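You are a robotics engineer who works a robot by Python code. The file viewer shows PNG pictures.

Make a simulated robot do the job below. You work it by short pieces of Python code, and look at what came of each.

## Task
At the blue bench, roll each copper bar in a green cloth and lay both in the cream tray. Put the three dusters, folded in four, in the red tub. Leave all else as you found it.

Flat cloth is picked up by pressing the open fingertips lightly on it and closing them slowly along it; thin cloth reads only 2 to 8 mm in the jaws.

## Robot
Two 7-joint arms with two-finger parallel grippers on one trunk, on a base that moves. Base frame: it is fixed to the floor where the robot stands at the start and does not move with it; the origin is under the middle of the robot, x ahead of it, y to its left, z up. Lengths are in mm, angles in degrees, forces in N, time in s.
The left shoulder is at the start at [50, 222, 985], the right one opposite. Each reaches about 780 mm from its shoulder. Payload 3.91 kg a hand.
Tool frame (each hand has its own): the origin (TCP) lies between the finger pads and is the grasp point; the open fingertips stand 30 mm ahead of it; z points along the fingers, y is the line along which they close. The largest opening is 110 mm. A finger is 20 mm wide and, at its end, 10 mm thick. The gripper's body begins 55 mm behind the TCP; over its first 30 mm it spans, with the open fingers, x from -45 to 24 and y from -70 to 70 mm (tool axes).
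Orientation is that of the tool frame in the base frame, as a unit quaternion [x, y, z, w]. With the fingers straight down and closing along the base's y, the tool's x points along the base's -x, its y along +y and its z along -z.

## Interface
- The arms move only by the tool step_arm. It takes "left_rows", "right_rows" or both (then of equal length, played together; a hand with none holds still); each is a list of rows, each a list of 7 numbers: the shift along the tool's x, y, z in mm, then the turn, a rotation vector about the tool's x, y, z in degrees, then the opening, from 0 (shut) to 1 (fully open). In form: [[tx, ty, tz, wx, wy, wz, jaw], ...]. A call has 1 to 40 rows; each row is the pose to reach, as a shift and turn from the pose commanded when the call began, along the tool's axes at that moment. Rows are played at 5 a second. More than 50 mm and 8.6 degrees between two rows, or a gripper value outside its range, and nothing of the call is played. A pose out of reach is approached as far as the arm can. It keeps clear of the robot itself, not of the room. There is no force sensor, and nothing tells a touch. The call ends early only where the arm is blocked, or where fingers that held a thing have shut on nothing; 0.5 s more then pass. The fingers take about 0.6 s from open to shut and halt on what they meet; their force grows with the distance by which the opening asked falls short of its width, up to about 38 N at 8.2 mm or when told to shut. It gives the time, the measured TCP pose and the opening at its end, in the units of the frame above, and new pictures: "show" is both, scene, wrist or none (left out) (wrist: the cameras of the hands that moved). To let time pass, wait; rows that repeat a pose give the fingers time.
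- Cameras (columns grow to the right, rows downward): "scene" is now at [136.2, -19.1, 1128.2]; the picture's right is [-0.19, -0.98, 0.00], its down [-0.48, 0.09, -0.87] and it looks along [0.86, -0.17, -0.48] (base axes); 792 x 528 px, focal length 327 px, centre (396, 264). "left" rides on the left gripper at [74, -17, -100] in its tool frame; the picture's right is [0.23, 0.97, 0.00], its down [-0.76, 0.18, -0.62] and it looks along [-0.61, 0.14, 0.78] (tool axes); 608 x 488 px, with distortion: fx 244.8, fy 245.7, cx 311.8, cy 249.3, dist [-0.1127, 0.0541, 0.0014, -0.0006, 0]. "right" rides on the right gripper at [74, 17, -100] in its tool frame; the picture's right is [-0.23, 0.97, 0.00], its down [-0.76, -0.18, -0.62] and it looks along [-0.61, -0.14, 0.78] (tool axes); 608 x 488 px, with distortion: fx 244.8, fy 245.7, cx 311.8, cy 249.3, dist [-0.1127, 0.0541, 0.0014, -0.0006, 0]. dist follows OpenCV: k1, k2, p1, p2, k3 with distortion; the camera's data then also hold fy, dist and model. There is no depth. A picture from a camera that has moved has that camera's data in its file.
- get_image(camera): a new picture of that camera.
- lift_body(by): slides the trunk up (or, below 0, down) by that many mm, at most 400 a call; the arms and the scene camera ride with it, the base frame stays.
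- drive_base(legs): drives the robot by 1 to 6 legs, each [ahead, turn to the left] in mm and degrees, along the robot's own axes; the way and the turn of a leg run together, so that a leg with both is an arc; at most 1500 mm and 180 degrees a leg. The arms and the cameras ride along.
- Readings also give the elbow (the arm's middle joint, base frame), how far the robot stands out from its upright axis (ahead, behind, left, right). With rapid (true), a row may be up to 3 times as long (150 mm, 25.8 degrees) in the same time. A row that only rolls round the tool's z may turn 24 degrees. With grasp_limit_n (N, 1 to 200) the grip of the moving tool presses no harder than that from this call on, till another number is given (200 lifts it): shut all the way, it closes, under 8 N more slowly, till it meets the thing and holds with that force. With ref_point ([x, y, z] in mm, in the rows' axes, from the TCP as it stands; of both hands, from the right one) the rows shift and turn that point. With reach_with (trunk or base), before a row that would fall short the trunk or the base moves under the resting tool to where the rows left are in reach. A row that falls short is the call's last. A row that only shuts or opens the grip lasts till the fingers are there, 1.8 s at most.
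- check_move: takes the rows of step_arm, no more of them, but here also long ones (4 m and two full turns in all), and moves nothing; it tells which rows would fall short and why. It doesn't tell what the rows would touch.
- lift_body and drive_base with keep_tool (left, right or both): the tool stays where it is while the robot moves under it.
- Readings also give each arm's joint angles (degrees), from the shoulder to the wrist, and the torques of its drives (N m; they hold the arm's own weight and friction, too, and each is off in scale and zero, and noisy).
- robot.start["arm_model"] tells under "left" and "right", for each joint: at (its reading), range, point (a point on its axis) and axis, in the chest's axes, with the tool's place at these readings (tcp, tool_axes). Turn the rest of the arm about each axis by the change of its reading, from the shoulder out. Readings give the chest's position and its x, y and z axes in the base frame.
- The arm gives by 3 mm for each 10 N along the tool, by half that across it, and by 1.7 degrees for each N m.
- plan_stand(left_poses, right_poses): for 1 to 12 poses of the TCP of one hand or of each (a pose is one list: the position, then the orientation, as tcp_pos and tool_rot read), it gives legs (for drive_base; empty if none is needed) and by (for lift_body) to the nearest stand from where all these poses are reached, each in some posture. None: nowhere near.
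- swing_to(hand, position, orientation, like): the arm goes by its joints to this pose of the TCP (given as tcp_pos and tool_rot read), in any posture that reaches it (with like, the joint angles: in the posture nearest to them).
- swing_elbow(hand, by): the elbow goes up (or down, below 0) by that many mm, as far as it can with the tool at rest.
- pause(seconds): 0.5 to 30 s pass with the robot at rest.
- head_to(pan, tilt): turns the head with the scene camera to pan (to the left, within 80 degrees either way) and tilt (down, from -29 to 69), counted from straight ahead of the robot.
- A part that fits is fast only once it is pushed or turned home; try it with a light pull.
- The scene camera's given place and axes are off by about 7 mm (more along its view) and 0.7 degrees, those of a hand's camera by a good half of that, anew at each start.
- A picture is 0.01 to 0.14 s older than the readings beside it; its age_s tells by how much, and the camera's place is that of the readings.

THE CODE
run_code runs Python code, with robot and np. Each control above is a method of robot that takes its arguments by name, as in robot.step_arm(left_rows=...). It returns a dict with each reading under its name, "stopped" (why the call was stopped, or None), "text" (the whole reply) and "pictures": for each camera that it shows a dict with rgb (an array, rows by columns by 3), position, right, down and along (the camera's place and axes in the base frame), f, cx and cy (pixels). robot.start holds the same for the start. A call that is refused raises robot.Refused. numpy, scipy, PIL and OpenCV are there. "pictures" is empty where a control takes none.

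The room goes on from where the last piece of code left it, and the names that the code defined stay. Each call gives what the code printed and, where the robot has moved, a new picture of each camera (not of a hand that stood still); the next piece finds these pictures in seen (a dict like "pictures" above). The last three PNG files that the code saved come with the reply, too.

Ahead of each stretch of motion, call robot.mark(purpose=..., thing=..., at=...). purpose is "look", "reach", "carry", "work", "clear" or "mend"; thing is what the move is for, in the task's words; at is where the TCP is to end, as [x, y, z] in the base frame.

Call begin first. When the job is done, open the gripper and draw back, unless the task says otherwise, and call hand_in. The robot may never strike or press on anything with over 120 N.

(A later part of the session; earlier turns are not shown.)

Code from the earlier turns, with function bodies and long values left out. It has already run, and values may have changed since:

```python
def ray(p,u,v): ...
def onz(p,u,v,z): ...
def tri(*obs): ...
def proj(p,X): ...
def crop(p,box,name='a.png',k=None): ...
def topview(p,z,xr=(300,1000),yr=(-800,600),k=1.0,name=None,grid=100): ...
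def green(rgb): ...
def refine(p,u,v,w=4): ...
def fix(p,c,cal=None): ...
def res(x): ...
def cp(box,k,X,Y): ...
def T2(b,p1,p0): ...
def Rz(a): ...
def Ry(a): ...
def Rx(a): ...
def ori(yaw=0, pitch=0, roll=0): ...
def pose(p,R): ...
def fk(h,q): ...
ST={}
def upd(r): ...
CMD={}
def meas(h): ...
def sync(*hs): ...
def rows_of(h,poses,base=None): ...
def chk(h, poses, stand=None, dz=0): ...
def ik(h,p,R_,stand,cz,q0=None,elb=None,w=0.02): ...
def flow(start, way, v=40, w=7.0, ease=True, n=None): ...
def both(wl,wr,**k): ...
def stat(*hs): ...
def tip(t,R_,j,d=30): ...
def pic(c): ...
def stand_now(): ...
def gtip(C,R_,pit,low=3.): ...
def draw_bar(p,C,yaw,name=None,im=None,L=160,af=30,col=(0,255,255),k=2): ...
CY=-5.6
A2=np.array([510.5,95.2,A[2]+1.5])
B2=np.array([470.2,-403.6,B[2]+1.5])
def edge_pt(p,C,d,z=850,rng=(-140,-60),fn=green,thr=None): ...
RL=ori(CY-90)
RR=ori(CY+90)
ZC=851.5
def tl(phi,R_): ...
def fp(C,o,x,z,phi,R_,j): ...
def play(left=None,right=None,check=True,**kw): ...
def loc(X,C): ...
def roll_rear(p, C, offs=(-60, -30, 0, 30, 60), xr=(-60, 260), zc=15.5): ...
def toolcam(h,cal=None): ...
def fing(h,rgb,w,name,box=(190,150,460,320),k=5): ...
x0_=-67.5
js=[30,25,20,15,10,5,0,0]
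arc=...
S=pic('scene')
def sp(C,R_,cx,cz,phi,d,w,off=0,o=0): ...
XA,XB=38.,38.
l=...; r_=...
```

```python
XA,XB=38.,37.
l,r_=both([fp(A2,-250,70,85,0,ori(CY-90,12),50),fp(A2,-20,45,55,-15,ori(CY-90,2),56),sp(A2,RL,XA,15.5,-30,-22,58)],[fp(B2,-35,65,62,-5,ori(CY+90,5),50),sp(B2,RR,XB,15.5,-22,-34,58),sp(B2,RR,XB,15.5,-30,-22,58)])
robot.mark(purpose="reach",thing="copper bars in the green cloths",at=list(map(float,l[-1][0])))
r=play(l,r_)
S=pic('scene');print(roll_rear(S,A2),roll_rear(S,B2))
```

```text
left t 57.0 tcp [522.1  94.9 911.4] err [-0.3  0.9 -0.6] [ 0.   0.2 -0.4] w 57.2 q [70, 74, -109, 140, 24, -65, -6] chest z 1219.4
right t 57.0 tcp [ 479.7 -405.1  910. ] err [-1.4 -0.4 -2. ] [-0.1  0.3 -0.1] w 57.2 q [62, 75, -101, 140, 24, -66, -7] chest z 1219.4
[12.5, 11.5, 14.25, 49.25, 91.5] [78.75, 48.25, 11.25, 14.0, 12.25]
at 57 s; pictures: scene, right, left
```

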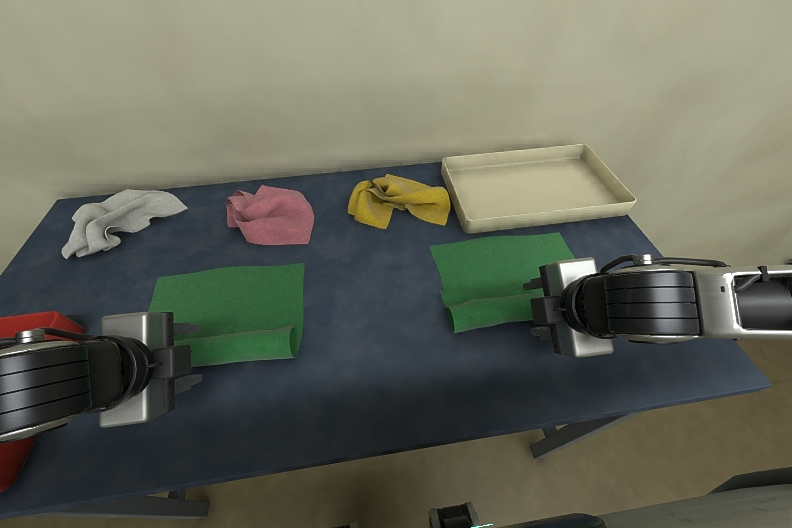

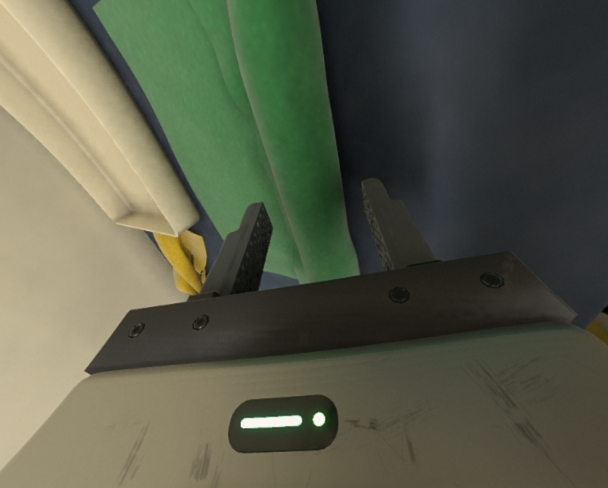

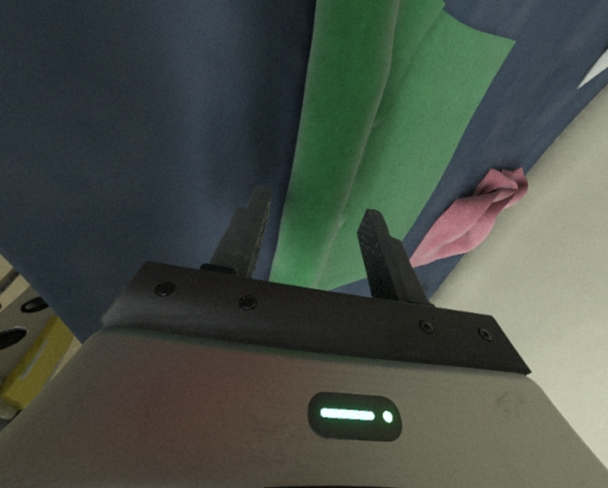

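```python
sync()
def inrows(C,R_,X,cz=15.5,o=0): return [sp(C,R_,X,cz,-30,-12,54,1,o),sp(C,R_,X,cz,-30,-4,50,2.5,o),sp(C,R_,X,cz,-30,0,45,2.5,o),sp(C,R_,X,cz,-30,0,36,1,o),sp(C,R_,X,cz,-30,0,0,0,o)]
robot.mark(purpose="reach",thing="copper bars in the green cloths",at=list(map(float,sp(A2,RL,XA,15.5,-30,0,0)[0])))
r=play(inrows(A2,RL,XA),inrows(B2,RR,XB))
crop(pic('left'),(160,40,480,320),'a.png',3);crop(pic('right'),(140,40,460,320),'b.png',3)
```

```text
left t 58.3 tcp [534.5  92.8 893.8] err [ 1.1 -0.2  0.8] [-0.1 -0.2  0.2] w 33.5 q [68, 71, -109, 136, 22, -63, -4] chest z 1219.4
right t 58.3 tcp [ 493.3 -405.9  894.3] err [ 1.2 -0.2  1.3] [ 0.3 -0.5 -0.1] w 33.5 q [61, 72, -101, 136, 22, -64, -6] chest z 1219.4
at 58 s; pictures: scene, right, left, a.png, b.png
```

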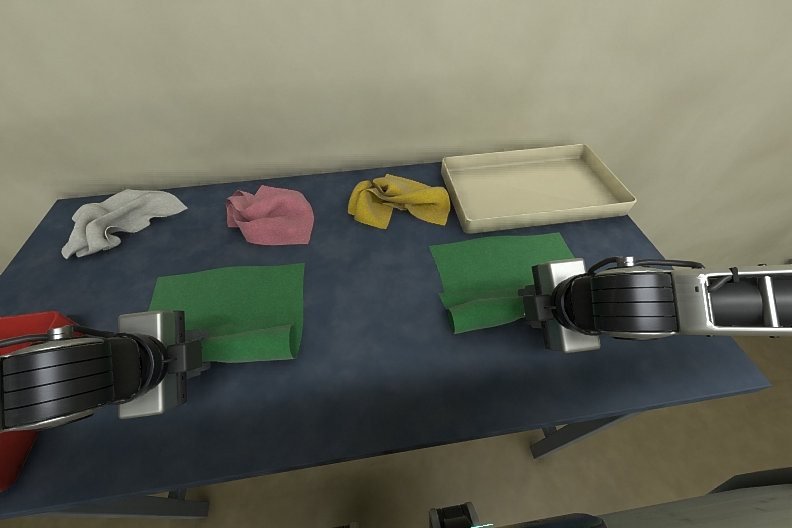

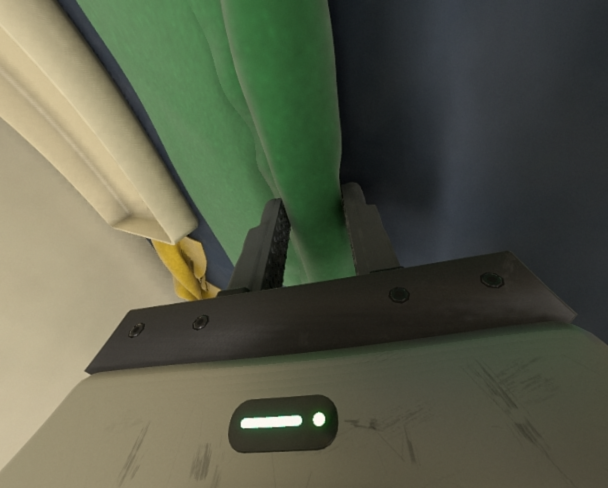

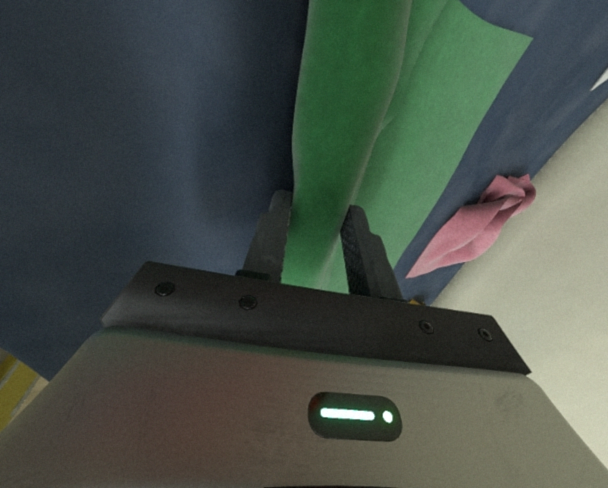

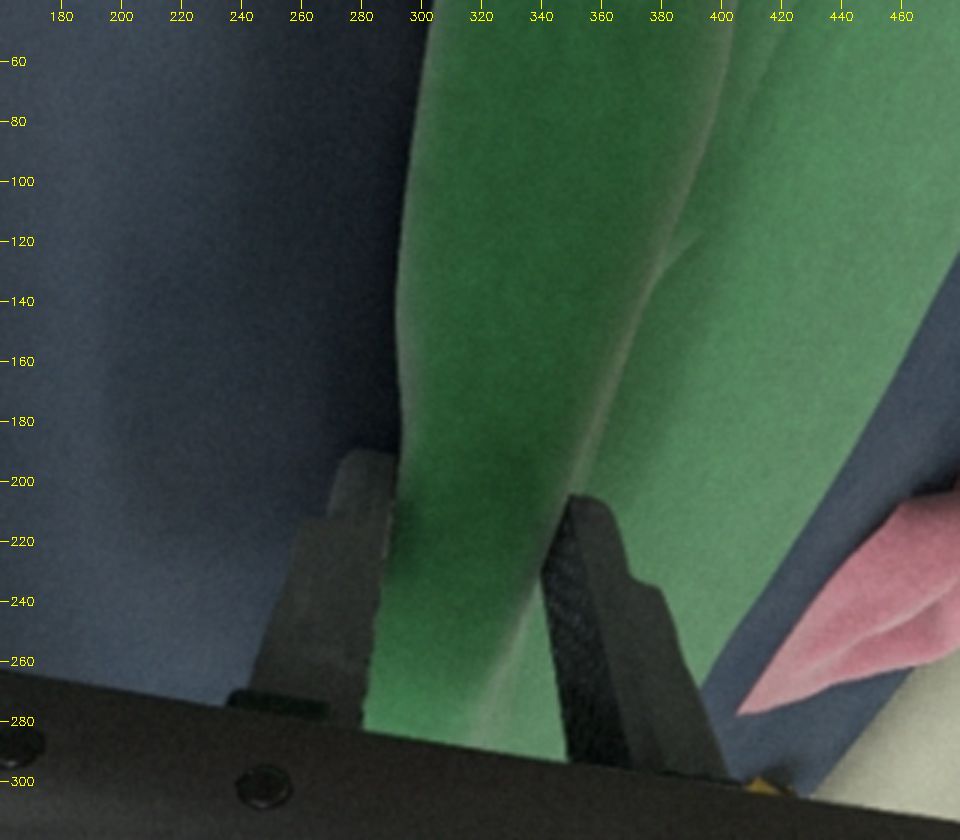

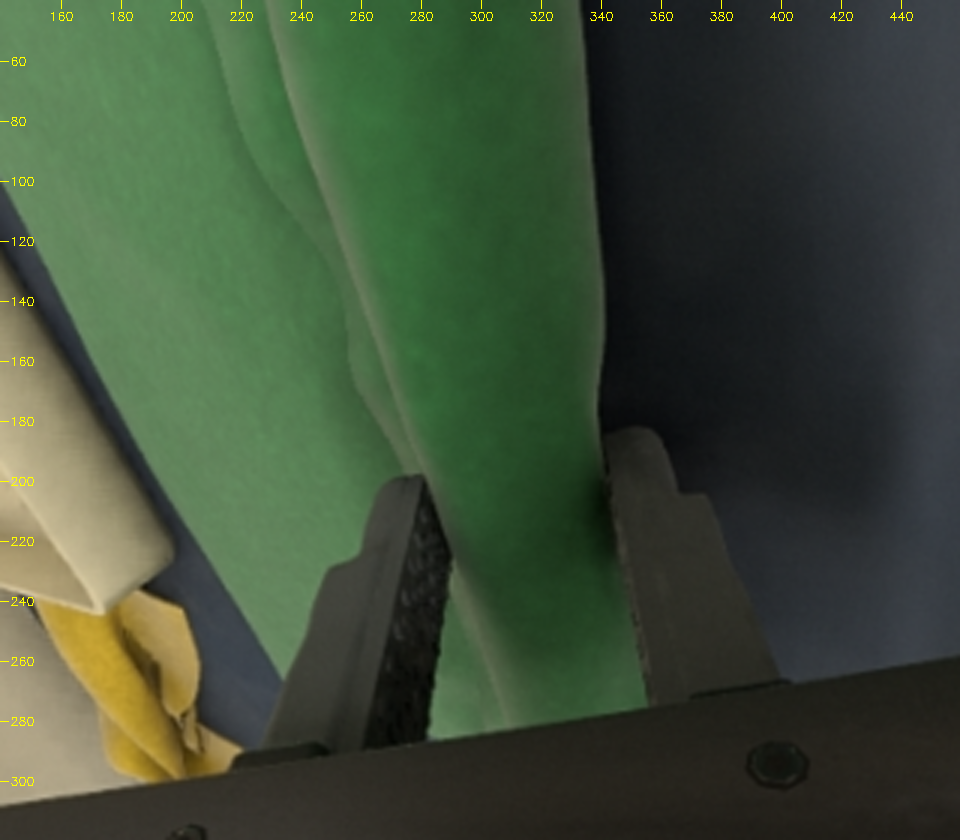

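```python
XA,XB=39.5,39.
def turnrows(C,R_,X,cz0,cz1,adv,lift=3.,o=0):
    out=[]
    for t in np.arange(1,9)/8:
        out.append(sp(C,R_,X+adv*t,cz0+(cz1-cz0)*t+lift*np.sin(np.pi*t)**.6*(t<1),-30+60*t,0,0,0,o))
    return out
robot.mark(purpose="work",thing="copper bars in the green cloths",at=list(map(float,sp(A2,RL,XA+19.5,17,30,0,0)[0])))
r=play(turnrows(A2,RL,XA,15.5,17,19.5),turnrows(B2,RR,XB,15.5,17,19.5));XA+=19.5;XB+=19.5
crop(pic('left'),(160,0,480,320),'a.png',3);crop(pic('right'),(140,0,460,320),'b.png',3)
```

```text
left t 60.4 tcp [584.5  87.9 895.9] err [ 0.4 -0.1  1.4] [ 0.1 -0.1  0.1] w 33.5 q [79, 42, -105, 82, 104, -91, -52] chest z 1220.4
right t 60.4 tcp [ 544.1 -411.6  896.2] err [ 0.8 -0.8  1.7] [ 0.2  0.1 -0.2] w 33.5 q [74, 44, -96, 81, 100, -95, -52] chest z 1220.4
at 60 s; pictures: scene, right, left, a.png, b.png
```

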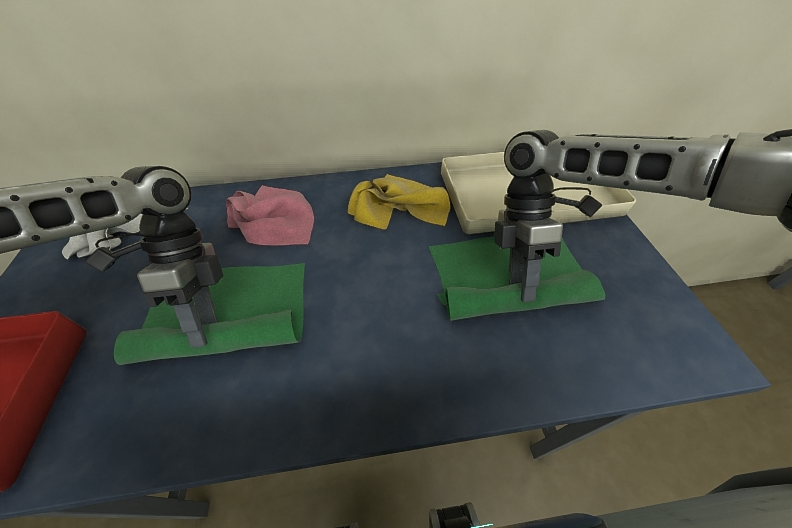

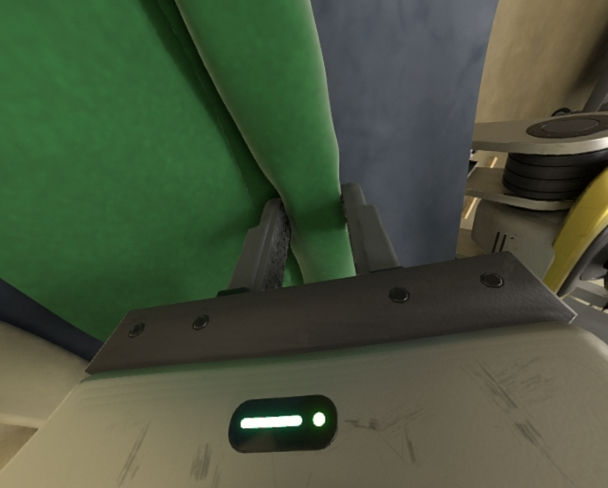

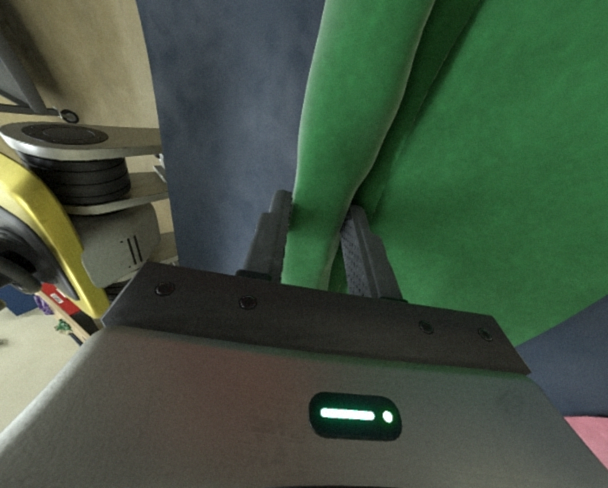

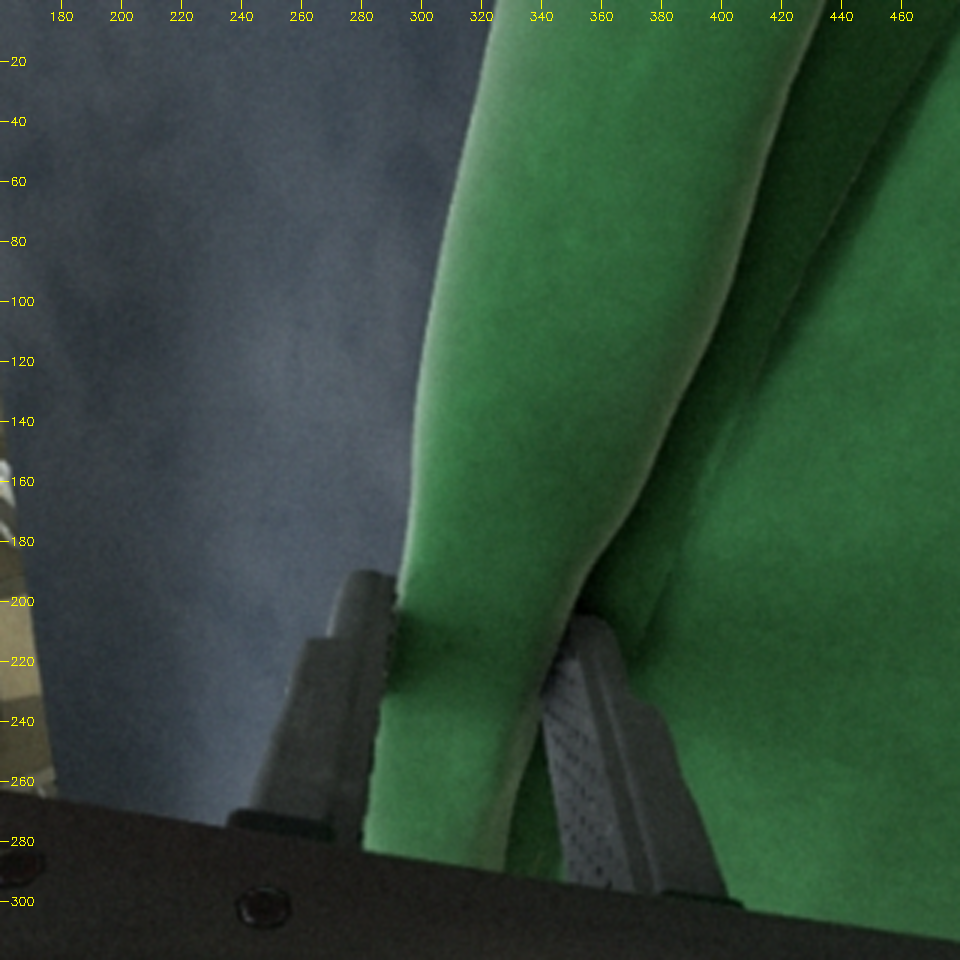

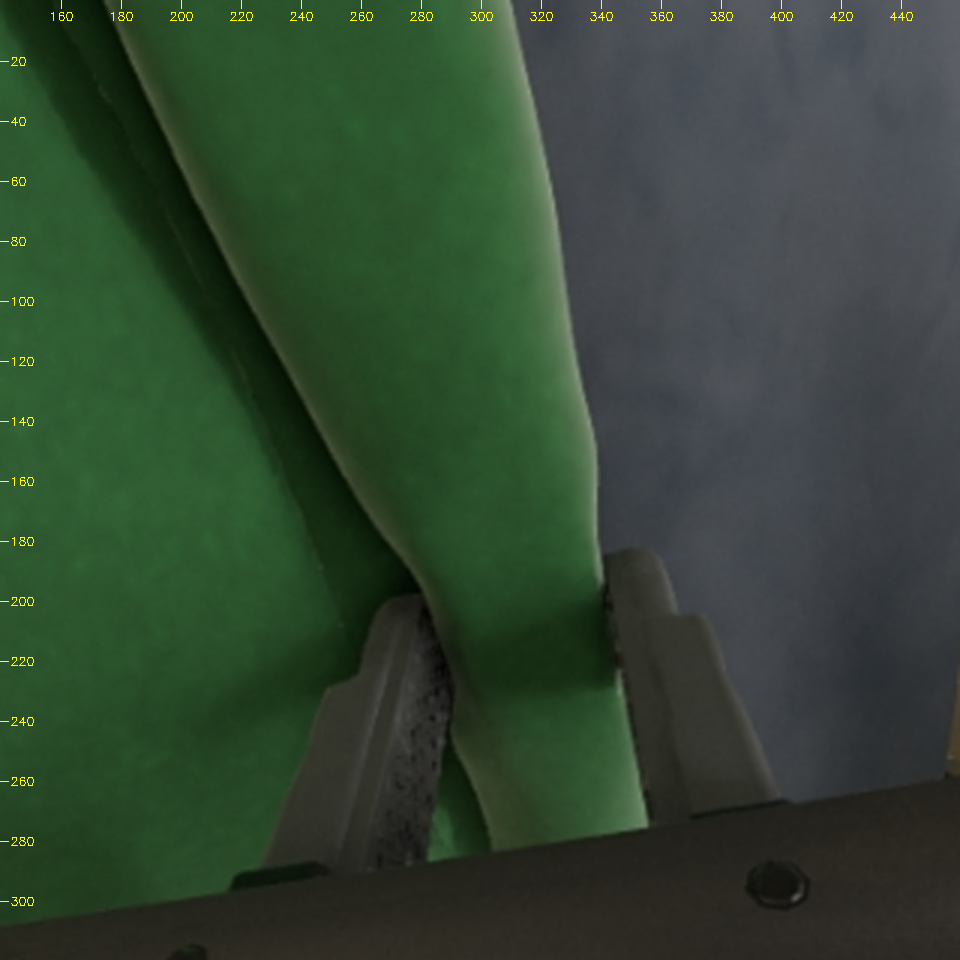

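```python
def backrows(C,R_,X,cz,W=33.5,o=0):
    rows=[sp(C,R_,X,cz,30,-1,W+7,-1,o),sp(C,R_,X,cz,29,-5,W+14,-2,o)]
    for ph,d,w,off in[(22,-10,22,-1),(14,-13,24,0),(6,-14,24,0),(-2,-14,24,0),(-10,-14,24,0),(-18,-12,24,1),(-25,-8,21,2),(-30,-3,16,2.5),(-30,0,11,2.5),(-30,0,3,1)]:
        rows.append(sp(C,R_,X,cz,ph,d,W+w,off,o))
    return rows+[sp(C,R_,X,cz,-30,0,0,0,o)]
def barpos(h,C):
    p,R_=meas(h);return loc(p+R_.apply([0,0,30]),C)
def stroke(cz0,cz1,adv,W,lift=3.):
    global XA,XB
    robot.mark(purpose="work",thing="copper bars in the green cloths",at=list(map(float,sp(A2,RL,XA+adv,cz1,30,0,0)[0])))
    play(backrows(A2,RL,XA,cz0,W),backrows(B2,RR,XB,cz0,W),quiet=True)
    print('grip',barpos('left',A2)-[XA,0,cz0],ST['left_gripper_width'],barpos('right',B2)-[XB,0,cz0],ST['right_gripper_width'])
    assert min(ST['left_gripper_width'],ST['right_gripper_width'])>30
    play(turnrows(A2,RL,XA,cz0,cz1,adv,lift),turnrows(B2,RR,XB,cz0,cz1,adv,lift),quiet=True);XA+=adv;XB+=adv
    print('end',XA,barpos('left',A2)-[XA,0,cz1],ST['left_gripper_width'],barpos('right',B2)-[XB,0,cz1],ST['right_gripper_width'],ST['time_s'])
XA+=.5;XB+=.8
stroke(18,18,19.5,33.5)
crop(pic('scene'),(80,230,660,400),'c.png',3)
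```

```text
grip [ 0.8 -0.2  0.9] 33.1 [1.  0.2 1. ] 33.1
end 79.0 [ 1.4 -0.5  3.1] 33.1 [1.7 0.  3.5] 33.1 65.5
at 65 s; pictures: scene, right, left, c.png
```

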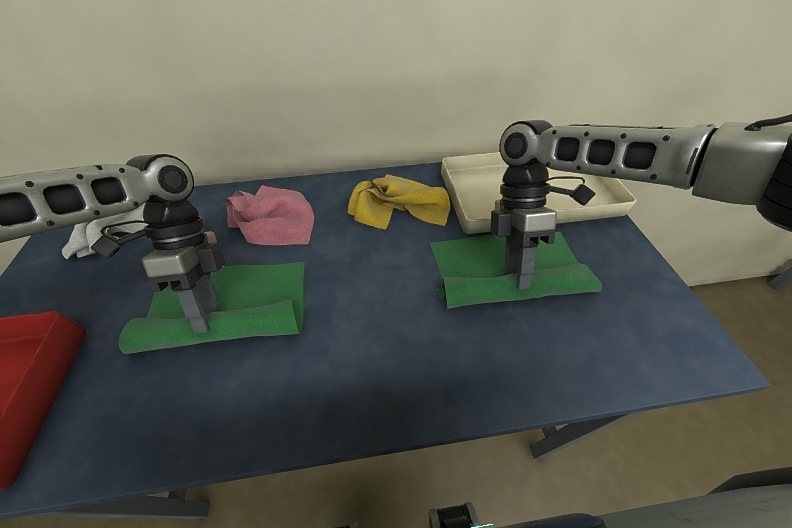

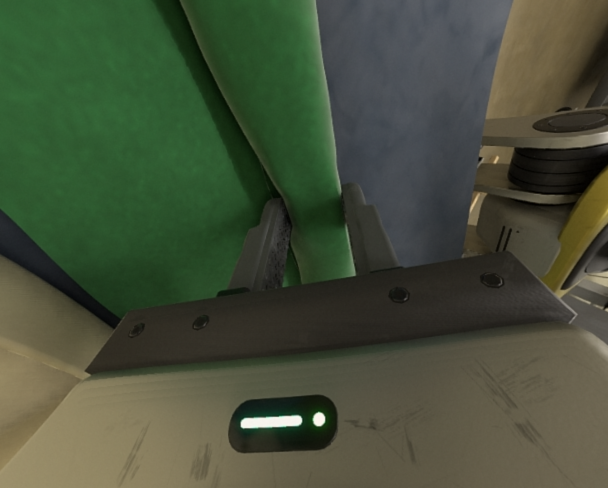

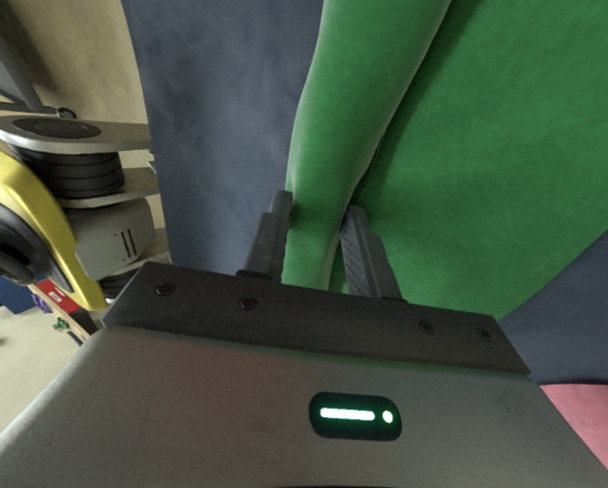

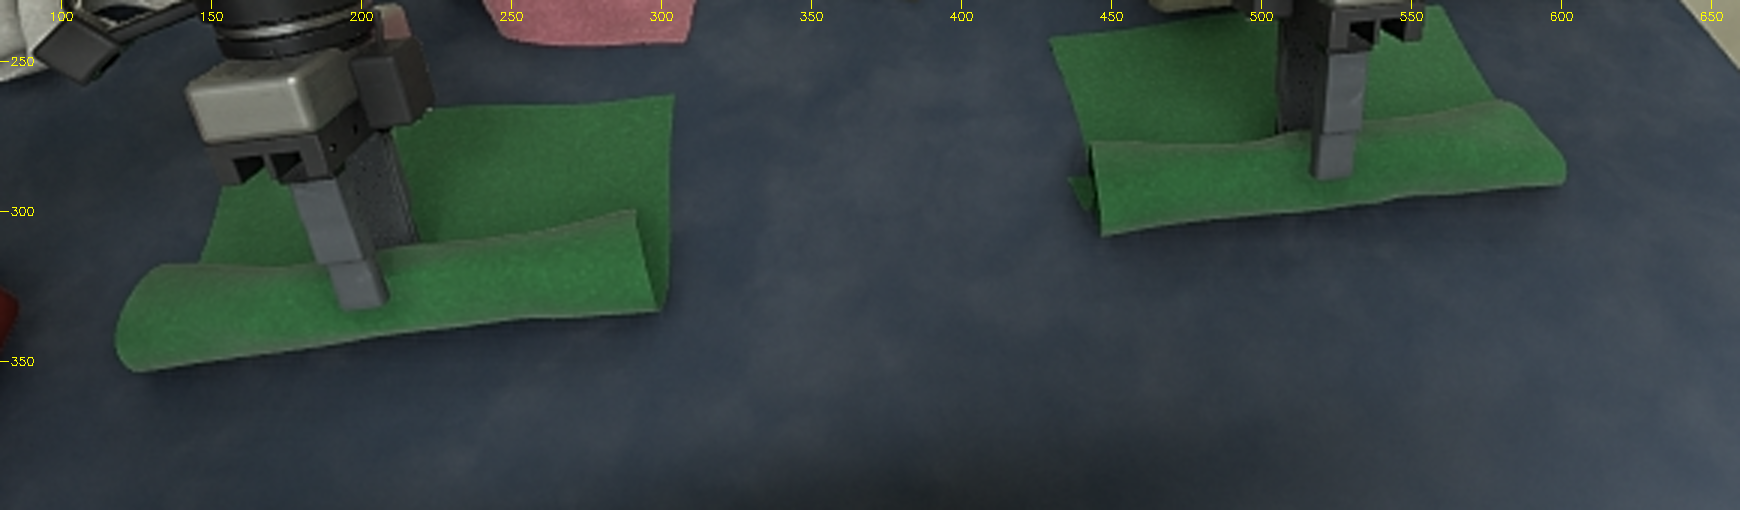

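```python
XA+=1;XB+=1
robot.mark(purpose="work",thing="copper bars in the green cloths",at=list(map(float,sp(A2,RL,XA,19,0,-14,0)[0])))
r=play(backrows(A2,RL,XA,19)[:6],backrows(B2,RR,XB,19)[:6])
crop(pic('scene'),(80,230,660,400),'c.png',3)
crop(pic('left'),(160,0,480,320),'a.png',3);crop(pic('right'),(140,0,460,320),'b.png',3)
```

```text
left t 67.3 tcp [589.2  87.5 914.9] err [ 0.6 -0.   0.4] [-0.1 -0.1  0.2] w 58.3 q [86, 58, -108, 112, 78, -70, -33] chest z 1218.8
right t 67.3 tcp [ 548.5 -411.7  915. ] err [ 0.4 -0.5  0.5] [ 0.1 -0.3 -0.1] w 58.3 q [79, 59, -100, 112, 76, -74, -34] chest z 1218.8
at 67 s; pictures: scene, right, left, c.png, a.png, b.png
```

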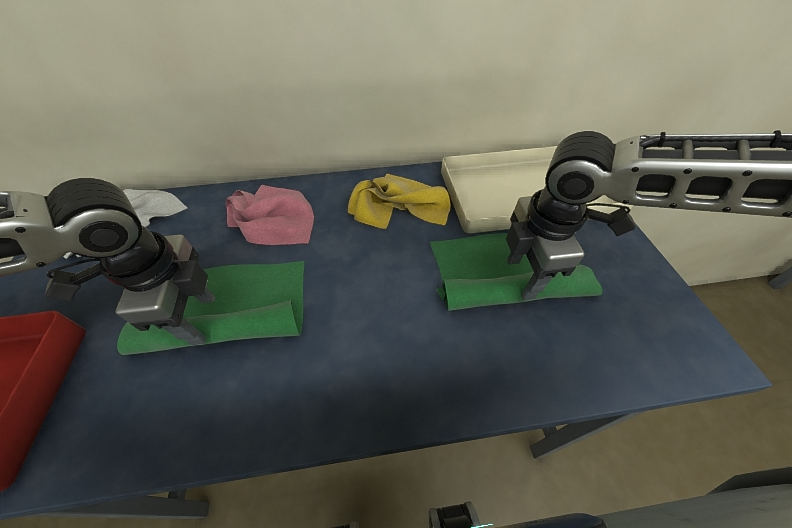

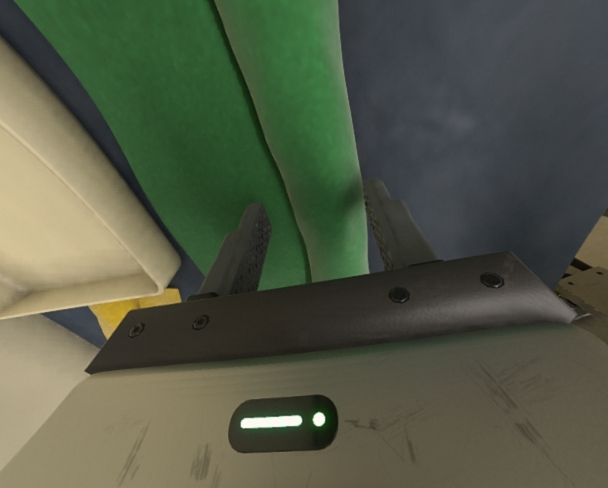

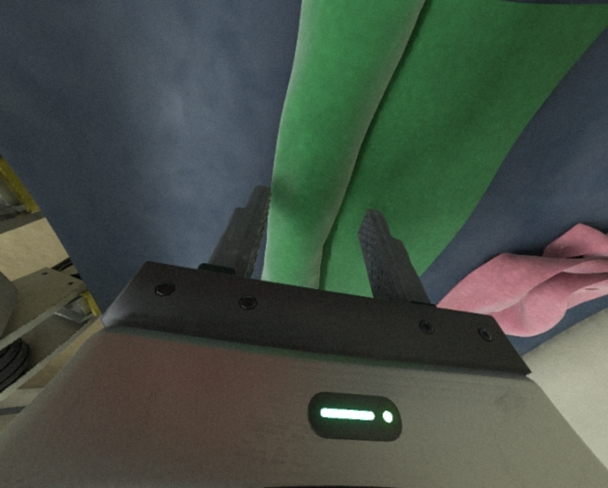

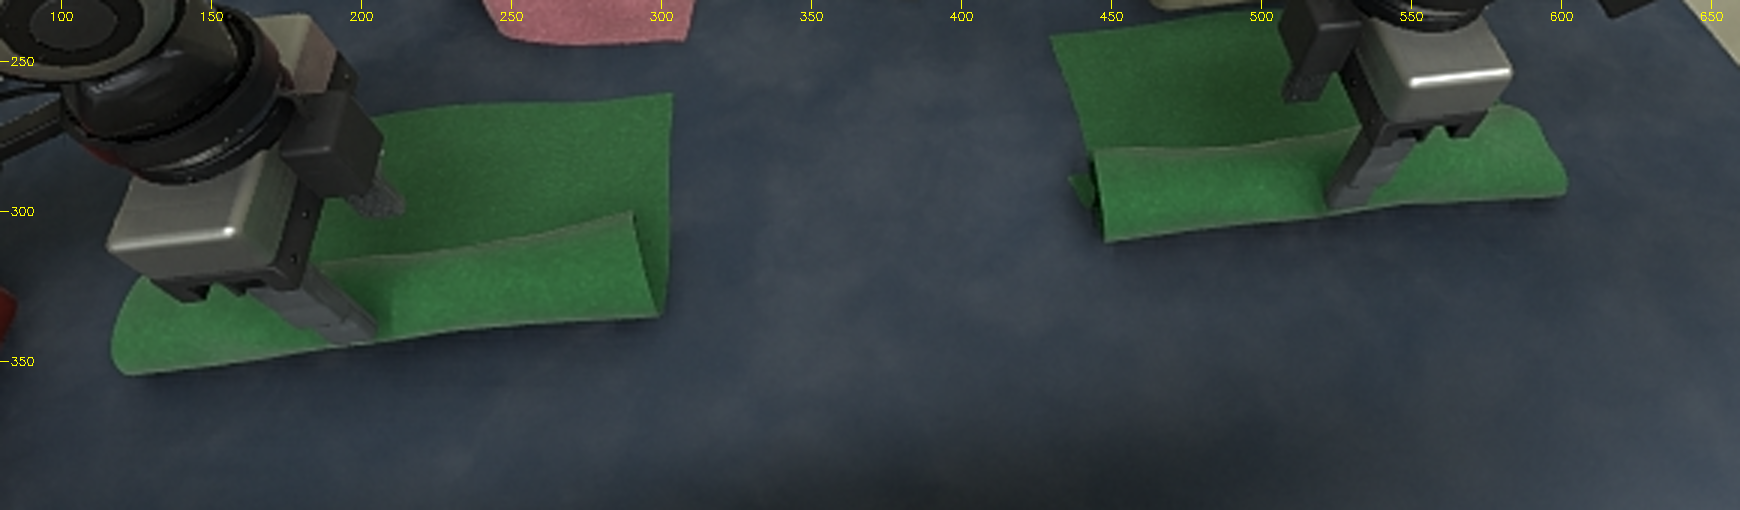

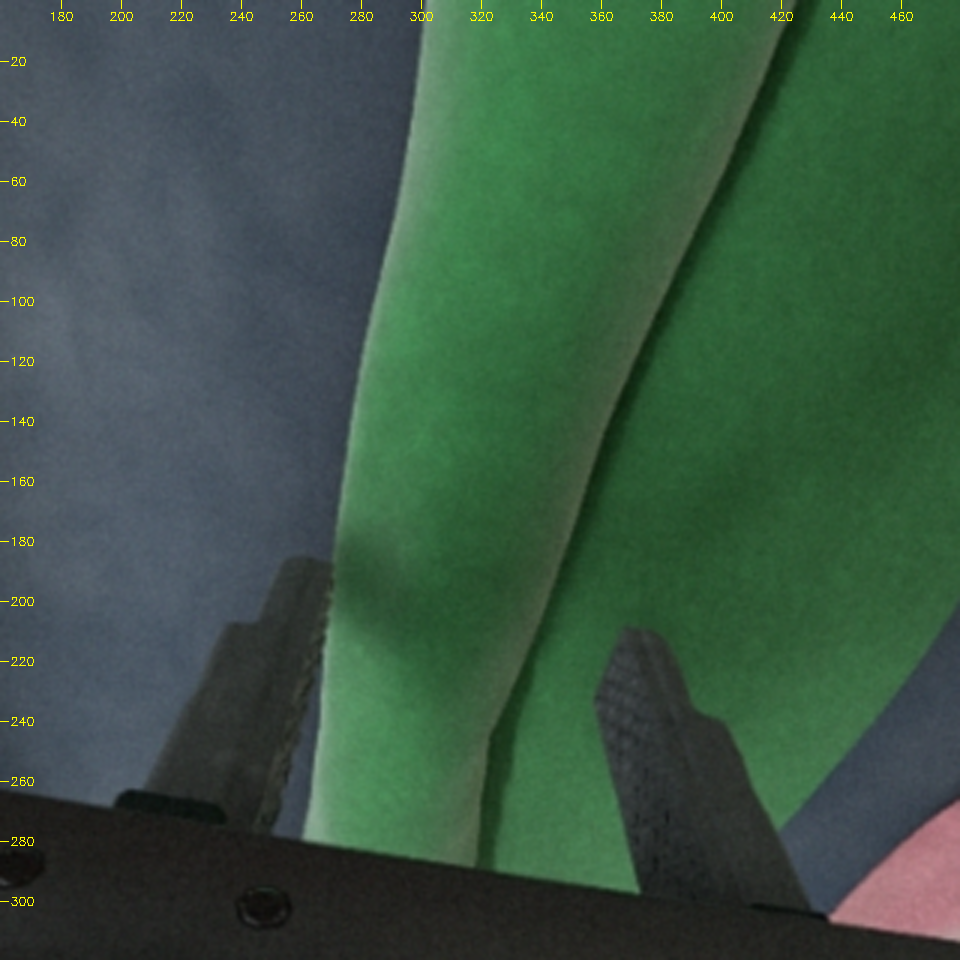

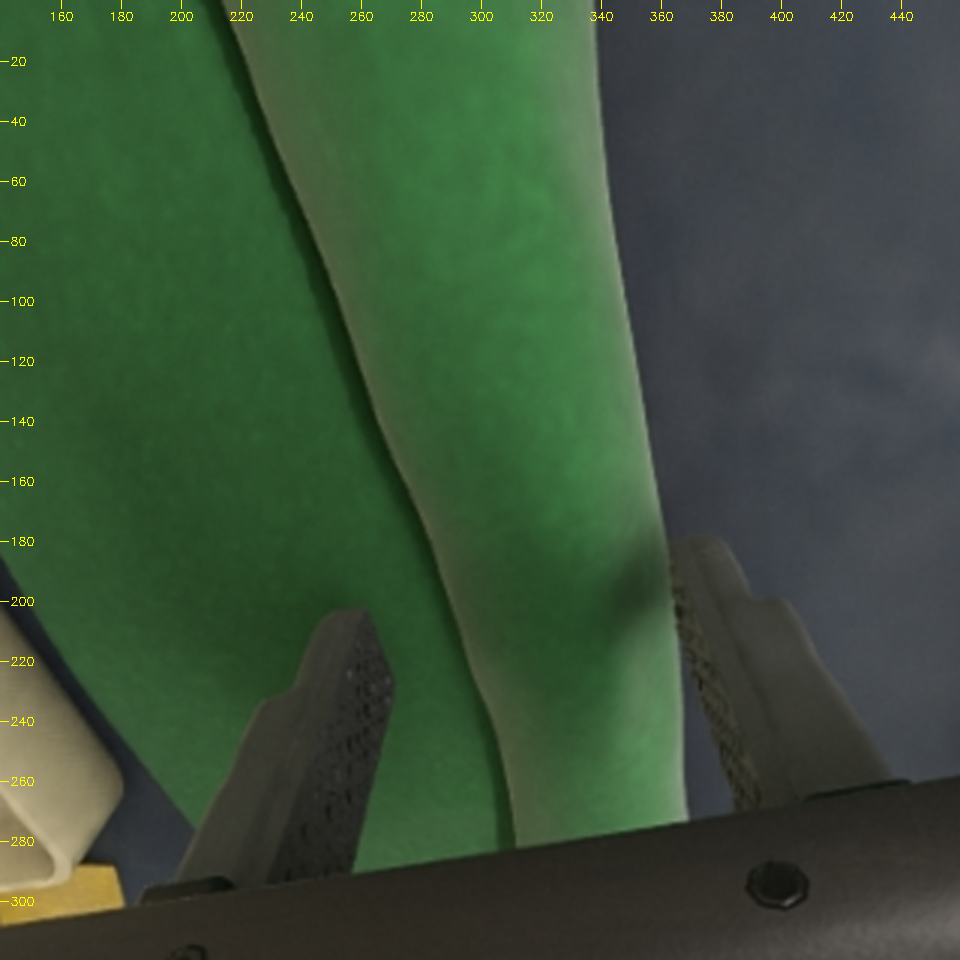

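```python
sync()
def ctr(p,C,uv1,uv2,cz=18):
    a=loc(onz(p,*uv1,ZC+cz),C);b=loc(onz(p,*uv2,ZC+cz),C);return a,b,(a[0]+b[0])/2
Lp=pic('left');Rp=pic('right');S=pic('scene')
print(XA,XB)
print(ctr(Lp,A2,(272,185),(347,190)),ctr(Lp,A2,(287,100),(381,100)),loc(Lp['position'],A2))
print(ctr(Rp,B2,(362,185),(286,195)),ctr(Rp,B2,(348,100),(254,100)),loc(Rp['position'],B2))
print(roll_rear(Lp,A2,(0,20,40,60),(30,200),18),roll_rear(Rp,B2,(0,-20,-40,-60),(30,200),18))
print(roll_rear(S,A2,zc=18),roll_rear(S,B2,zc=18))
print('far',loc(onz(S,303.5,261.5,ZC),A2),loc(onz(S,430,242,ZC),B2))
```

```text
80.0 79.8
(array([52.1,  6.4, 18. ]), array([100.6,  13.4,  18. ]), np.float64(76.3266434692064)) (array([53. , 56.7, 18. ]), array([102.3,  68.5,  18. ]), np.float64(77.6310750155114)) [ 57.1  75.8 165.6]
(array([47.4, -0.4, 18. ]), array([96.6, -3.7, 18. ]), np.float64(72.0084539973392)) (array([ 48.8, -49.9,  18. ]), array([ 97.2, -61.2,  18. ]), np.float64(72.97451082026234)) [ 56.9 -69.6 163.1]
[51.25, 51.5, 51.0, 52.75] [48.0, 49.0, 49.25, 50.0]
[45.25, 45.75, 47.25, 46.25, 45.25] [43.75, 46.25, 59.25, 44.5, 45.5]
far [ 199.4 -136.     0. ] [206.2 123.3   0. ]
at 67 s; pictures: none, as the robot has not moved
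```

```python
XA,XB=77.,75.
def stroke(cz0,cz1,adv,W,lift=4.5):
    global XA,XB
    robot.mark(purpose="work",thing="copper bars in the green cloths",at=list(map(float,sp(A2,RL,XA+adv,cz1,30,0,0)[0])))
    play(backrows(A2,RL,XA,cz0,W)[6:],backrows(B2,RR,XB,cz0,W)[6:],quiet=True)
    print('grip',barpos('left',A2)-[XA,0,cz0],ST['left_gripper_width'],barpos('right',B2)-[XB,0,cz0],ST['right_gripper_width'])
    assert min(ST['left_gripper_width'],ST['right_gripper_width'])>30
    W=max(ST['left_gripper_width'],ST['right_gripper_width'])
    play(turnrows(A2,RL,XA,cz0,cz1,adv,lift)+backrows(A2,RL,XA+adv,cz1,W)[:6],turnrows(B2,RR,XB,cz0,cz1,adv,lift)+backrows(B2,RR,XB+adv,cz1,W)[:6],quiet=True);XA+=adv;XB+=adv
    sync()
    Lp=pic('left');Rp=pic('right');S=pic('scene')
    print('X',XA,XB,'rear',roll_rear(Lp,A2,(0,20,40,60),(30,250),18),roll_rear(Rp,B2,(0,-20,-40,-60),(30,250),18),ST['time_s'])
    crop(S,(80,200,660,400),'c.png',3)
stroke(19,19,13,34)
```

```text
grip [-0.   0.1  1.1] 33.1 [0.5 0.7 0.8] 33.1
X 90.0 88.0 rear [68.0, 67.25, 67.0, 67.75] [63.0, 62.0, 63.25, 61.75] 72.5
at 73 s; pictures: scene, right, left, c.png
```

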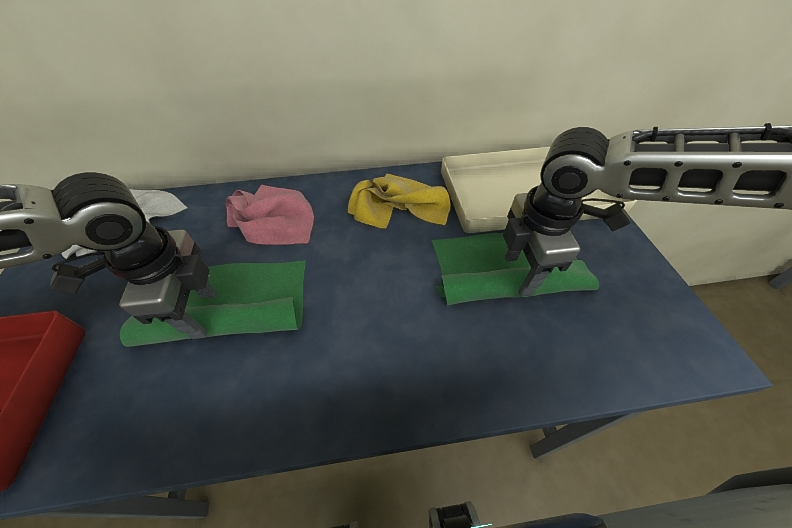

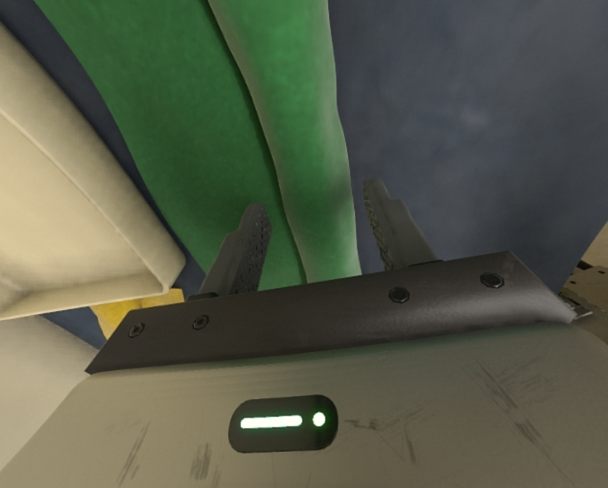

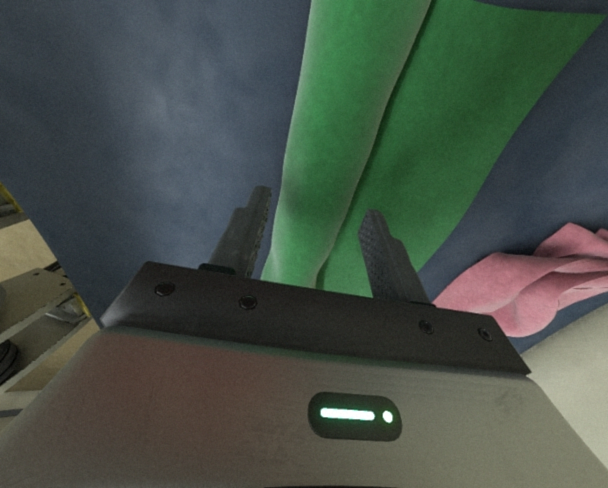

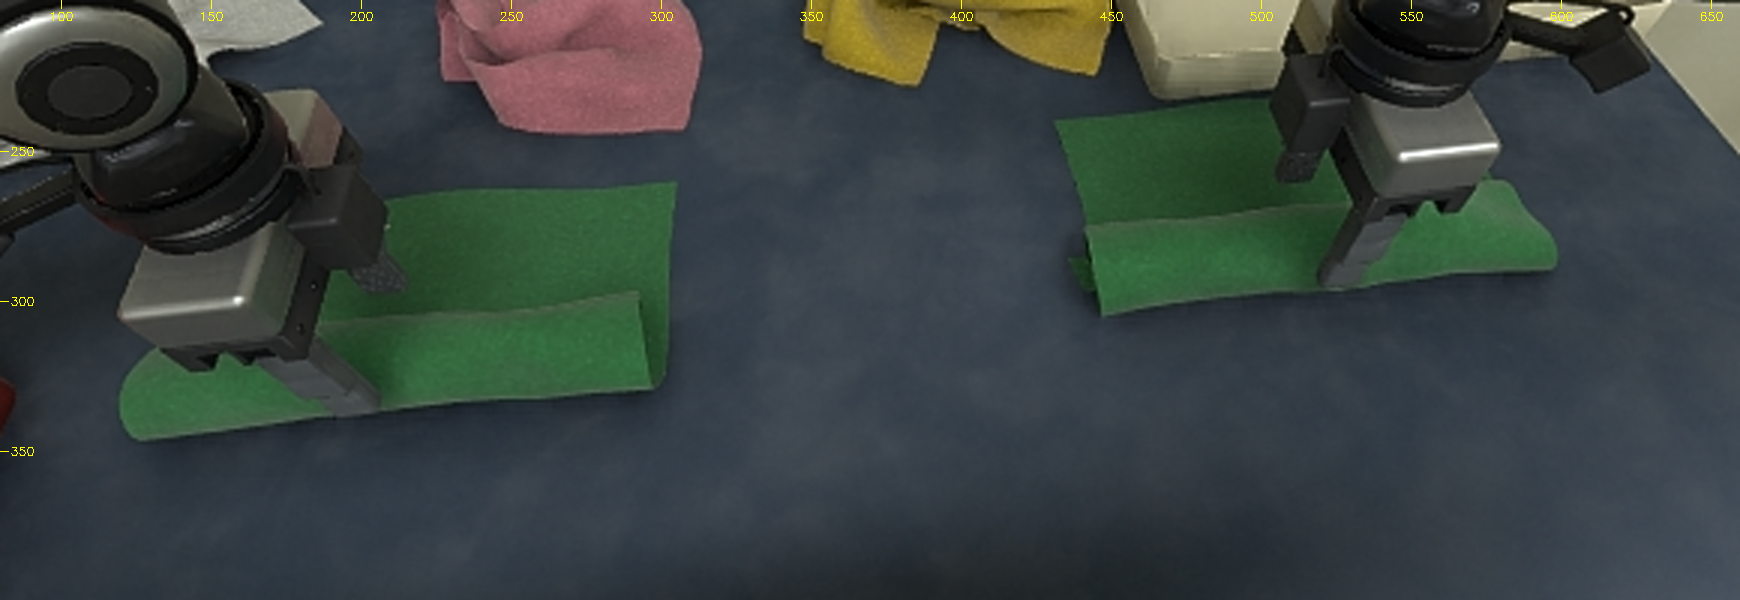

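```python
XA+=.5
stroke(19.5,18.5,13,35)
S=pic('scene');print('far',loc(onz(S,*refine(S,304,262),ZC),A2),loc(onz(S,*refine(S,431,241),ZC),B2))
```

```text
grip [-0.3 -0.8  0.4] 33.1 [0.4 0.  0.3] 33.1
X 103.5 101.0 rear [81.25, 80.5, 80.5, 81.5] [76.5, 73.75, 72.75, 71.75] 78.3
far [ 194.3 -142.1    0. ] [211.2 115.7   0. ]
at 78 s; pictures: scene, right, left, c.png
```

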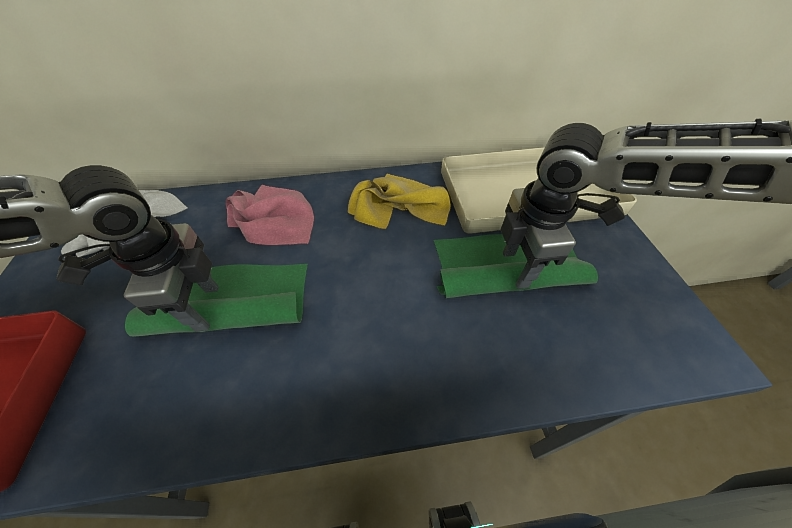

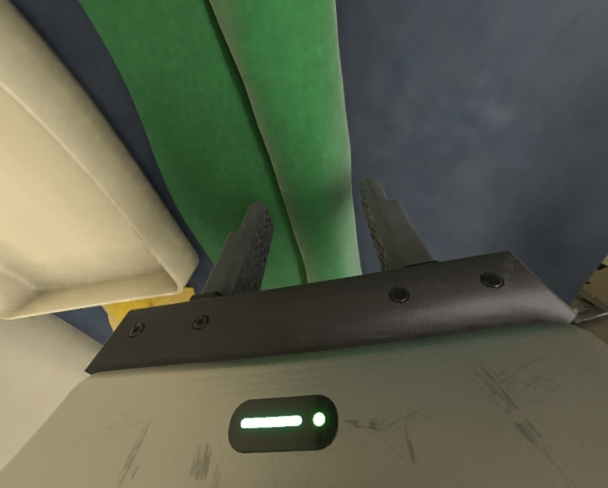

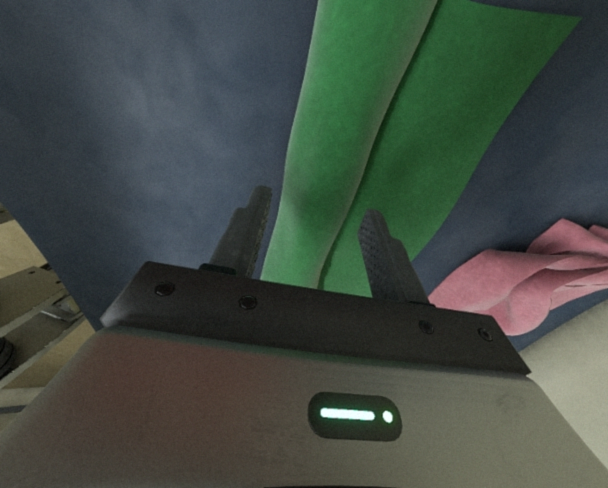

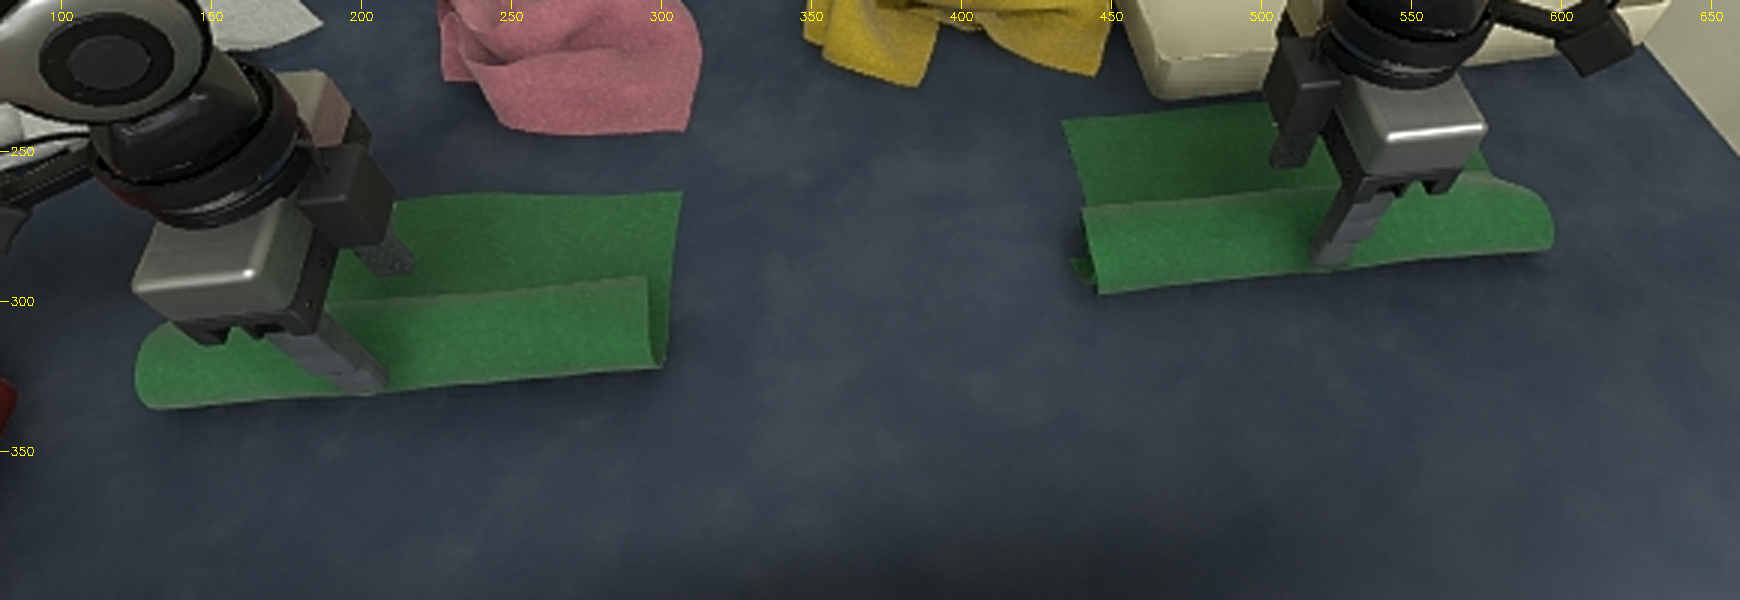

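```python
def avg(c,n=6):
    ps=[pic(c) for _ in range(n)];p=dict(ps[0]);p['rgb']=np.mean([q['rgb'] for q in ps],0).astype(np.uint8);return p
S=avg('scene');Sb=dict(S);Sb['rgb']=np.clip(S['rgb']*2.0,0,255).astype(np.uint8)
crop(Sb,(260,255,330,340),'a.png',11);crop(Sb,(415,230,485,315),'b.png',11)
```

```text
at 78 s; pictures: a.png, b.png
```

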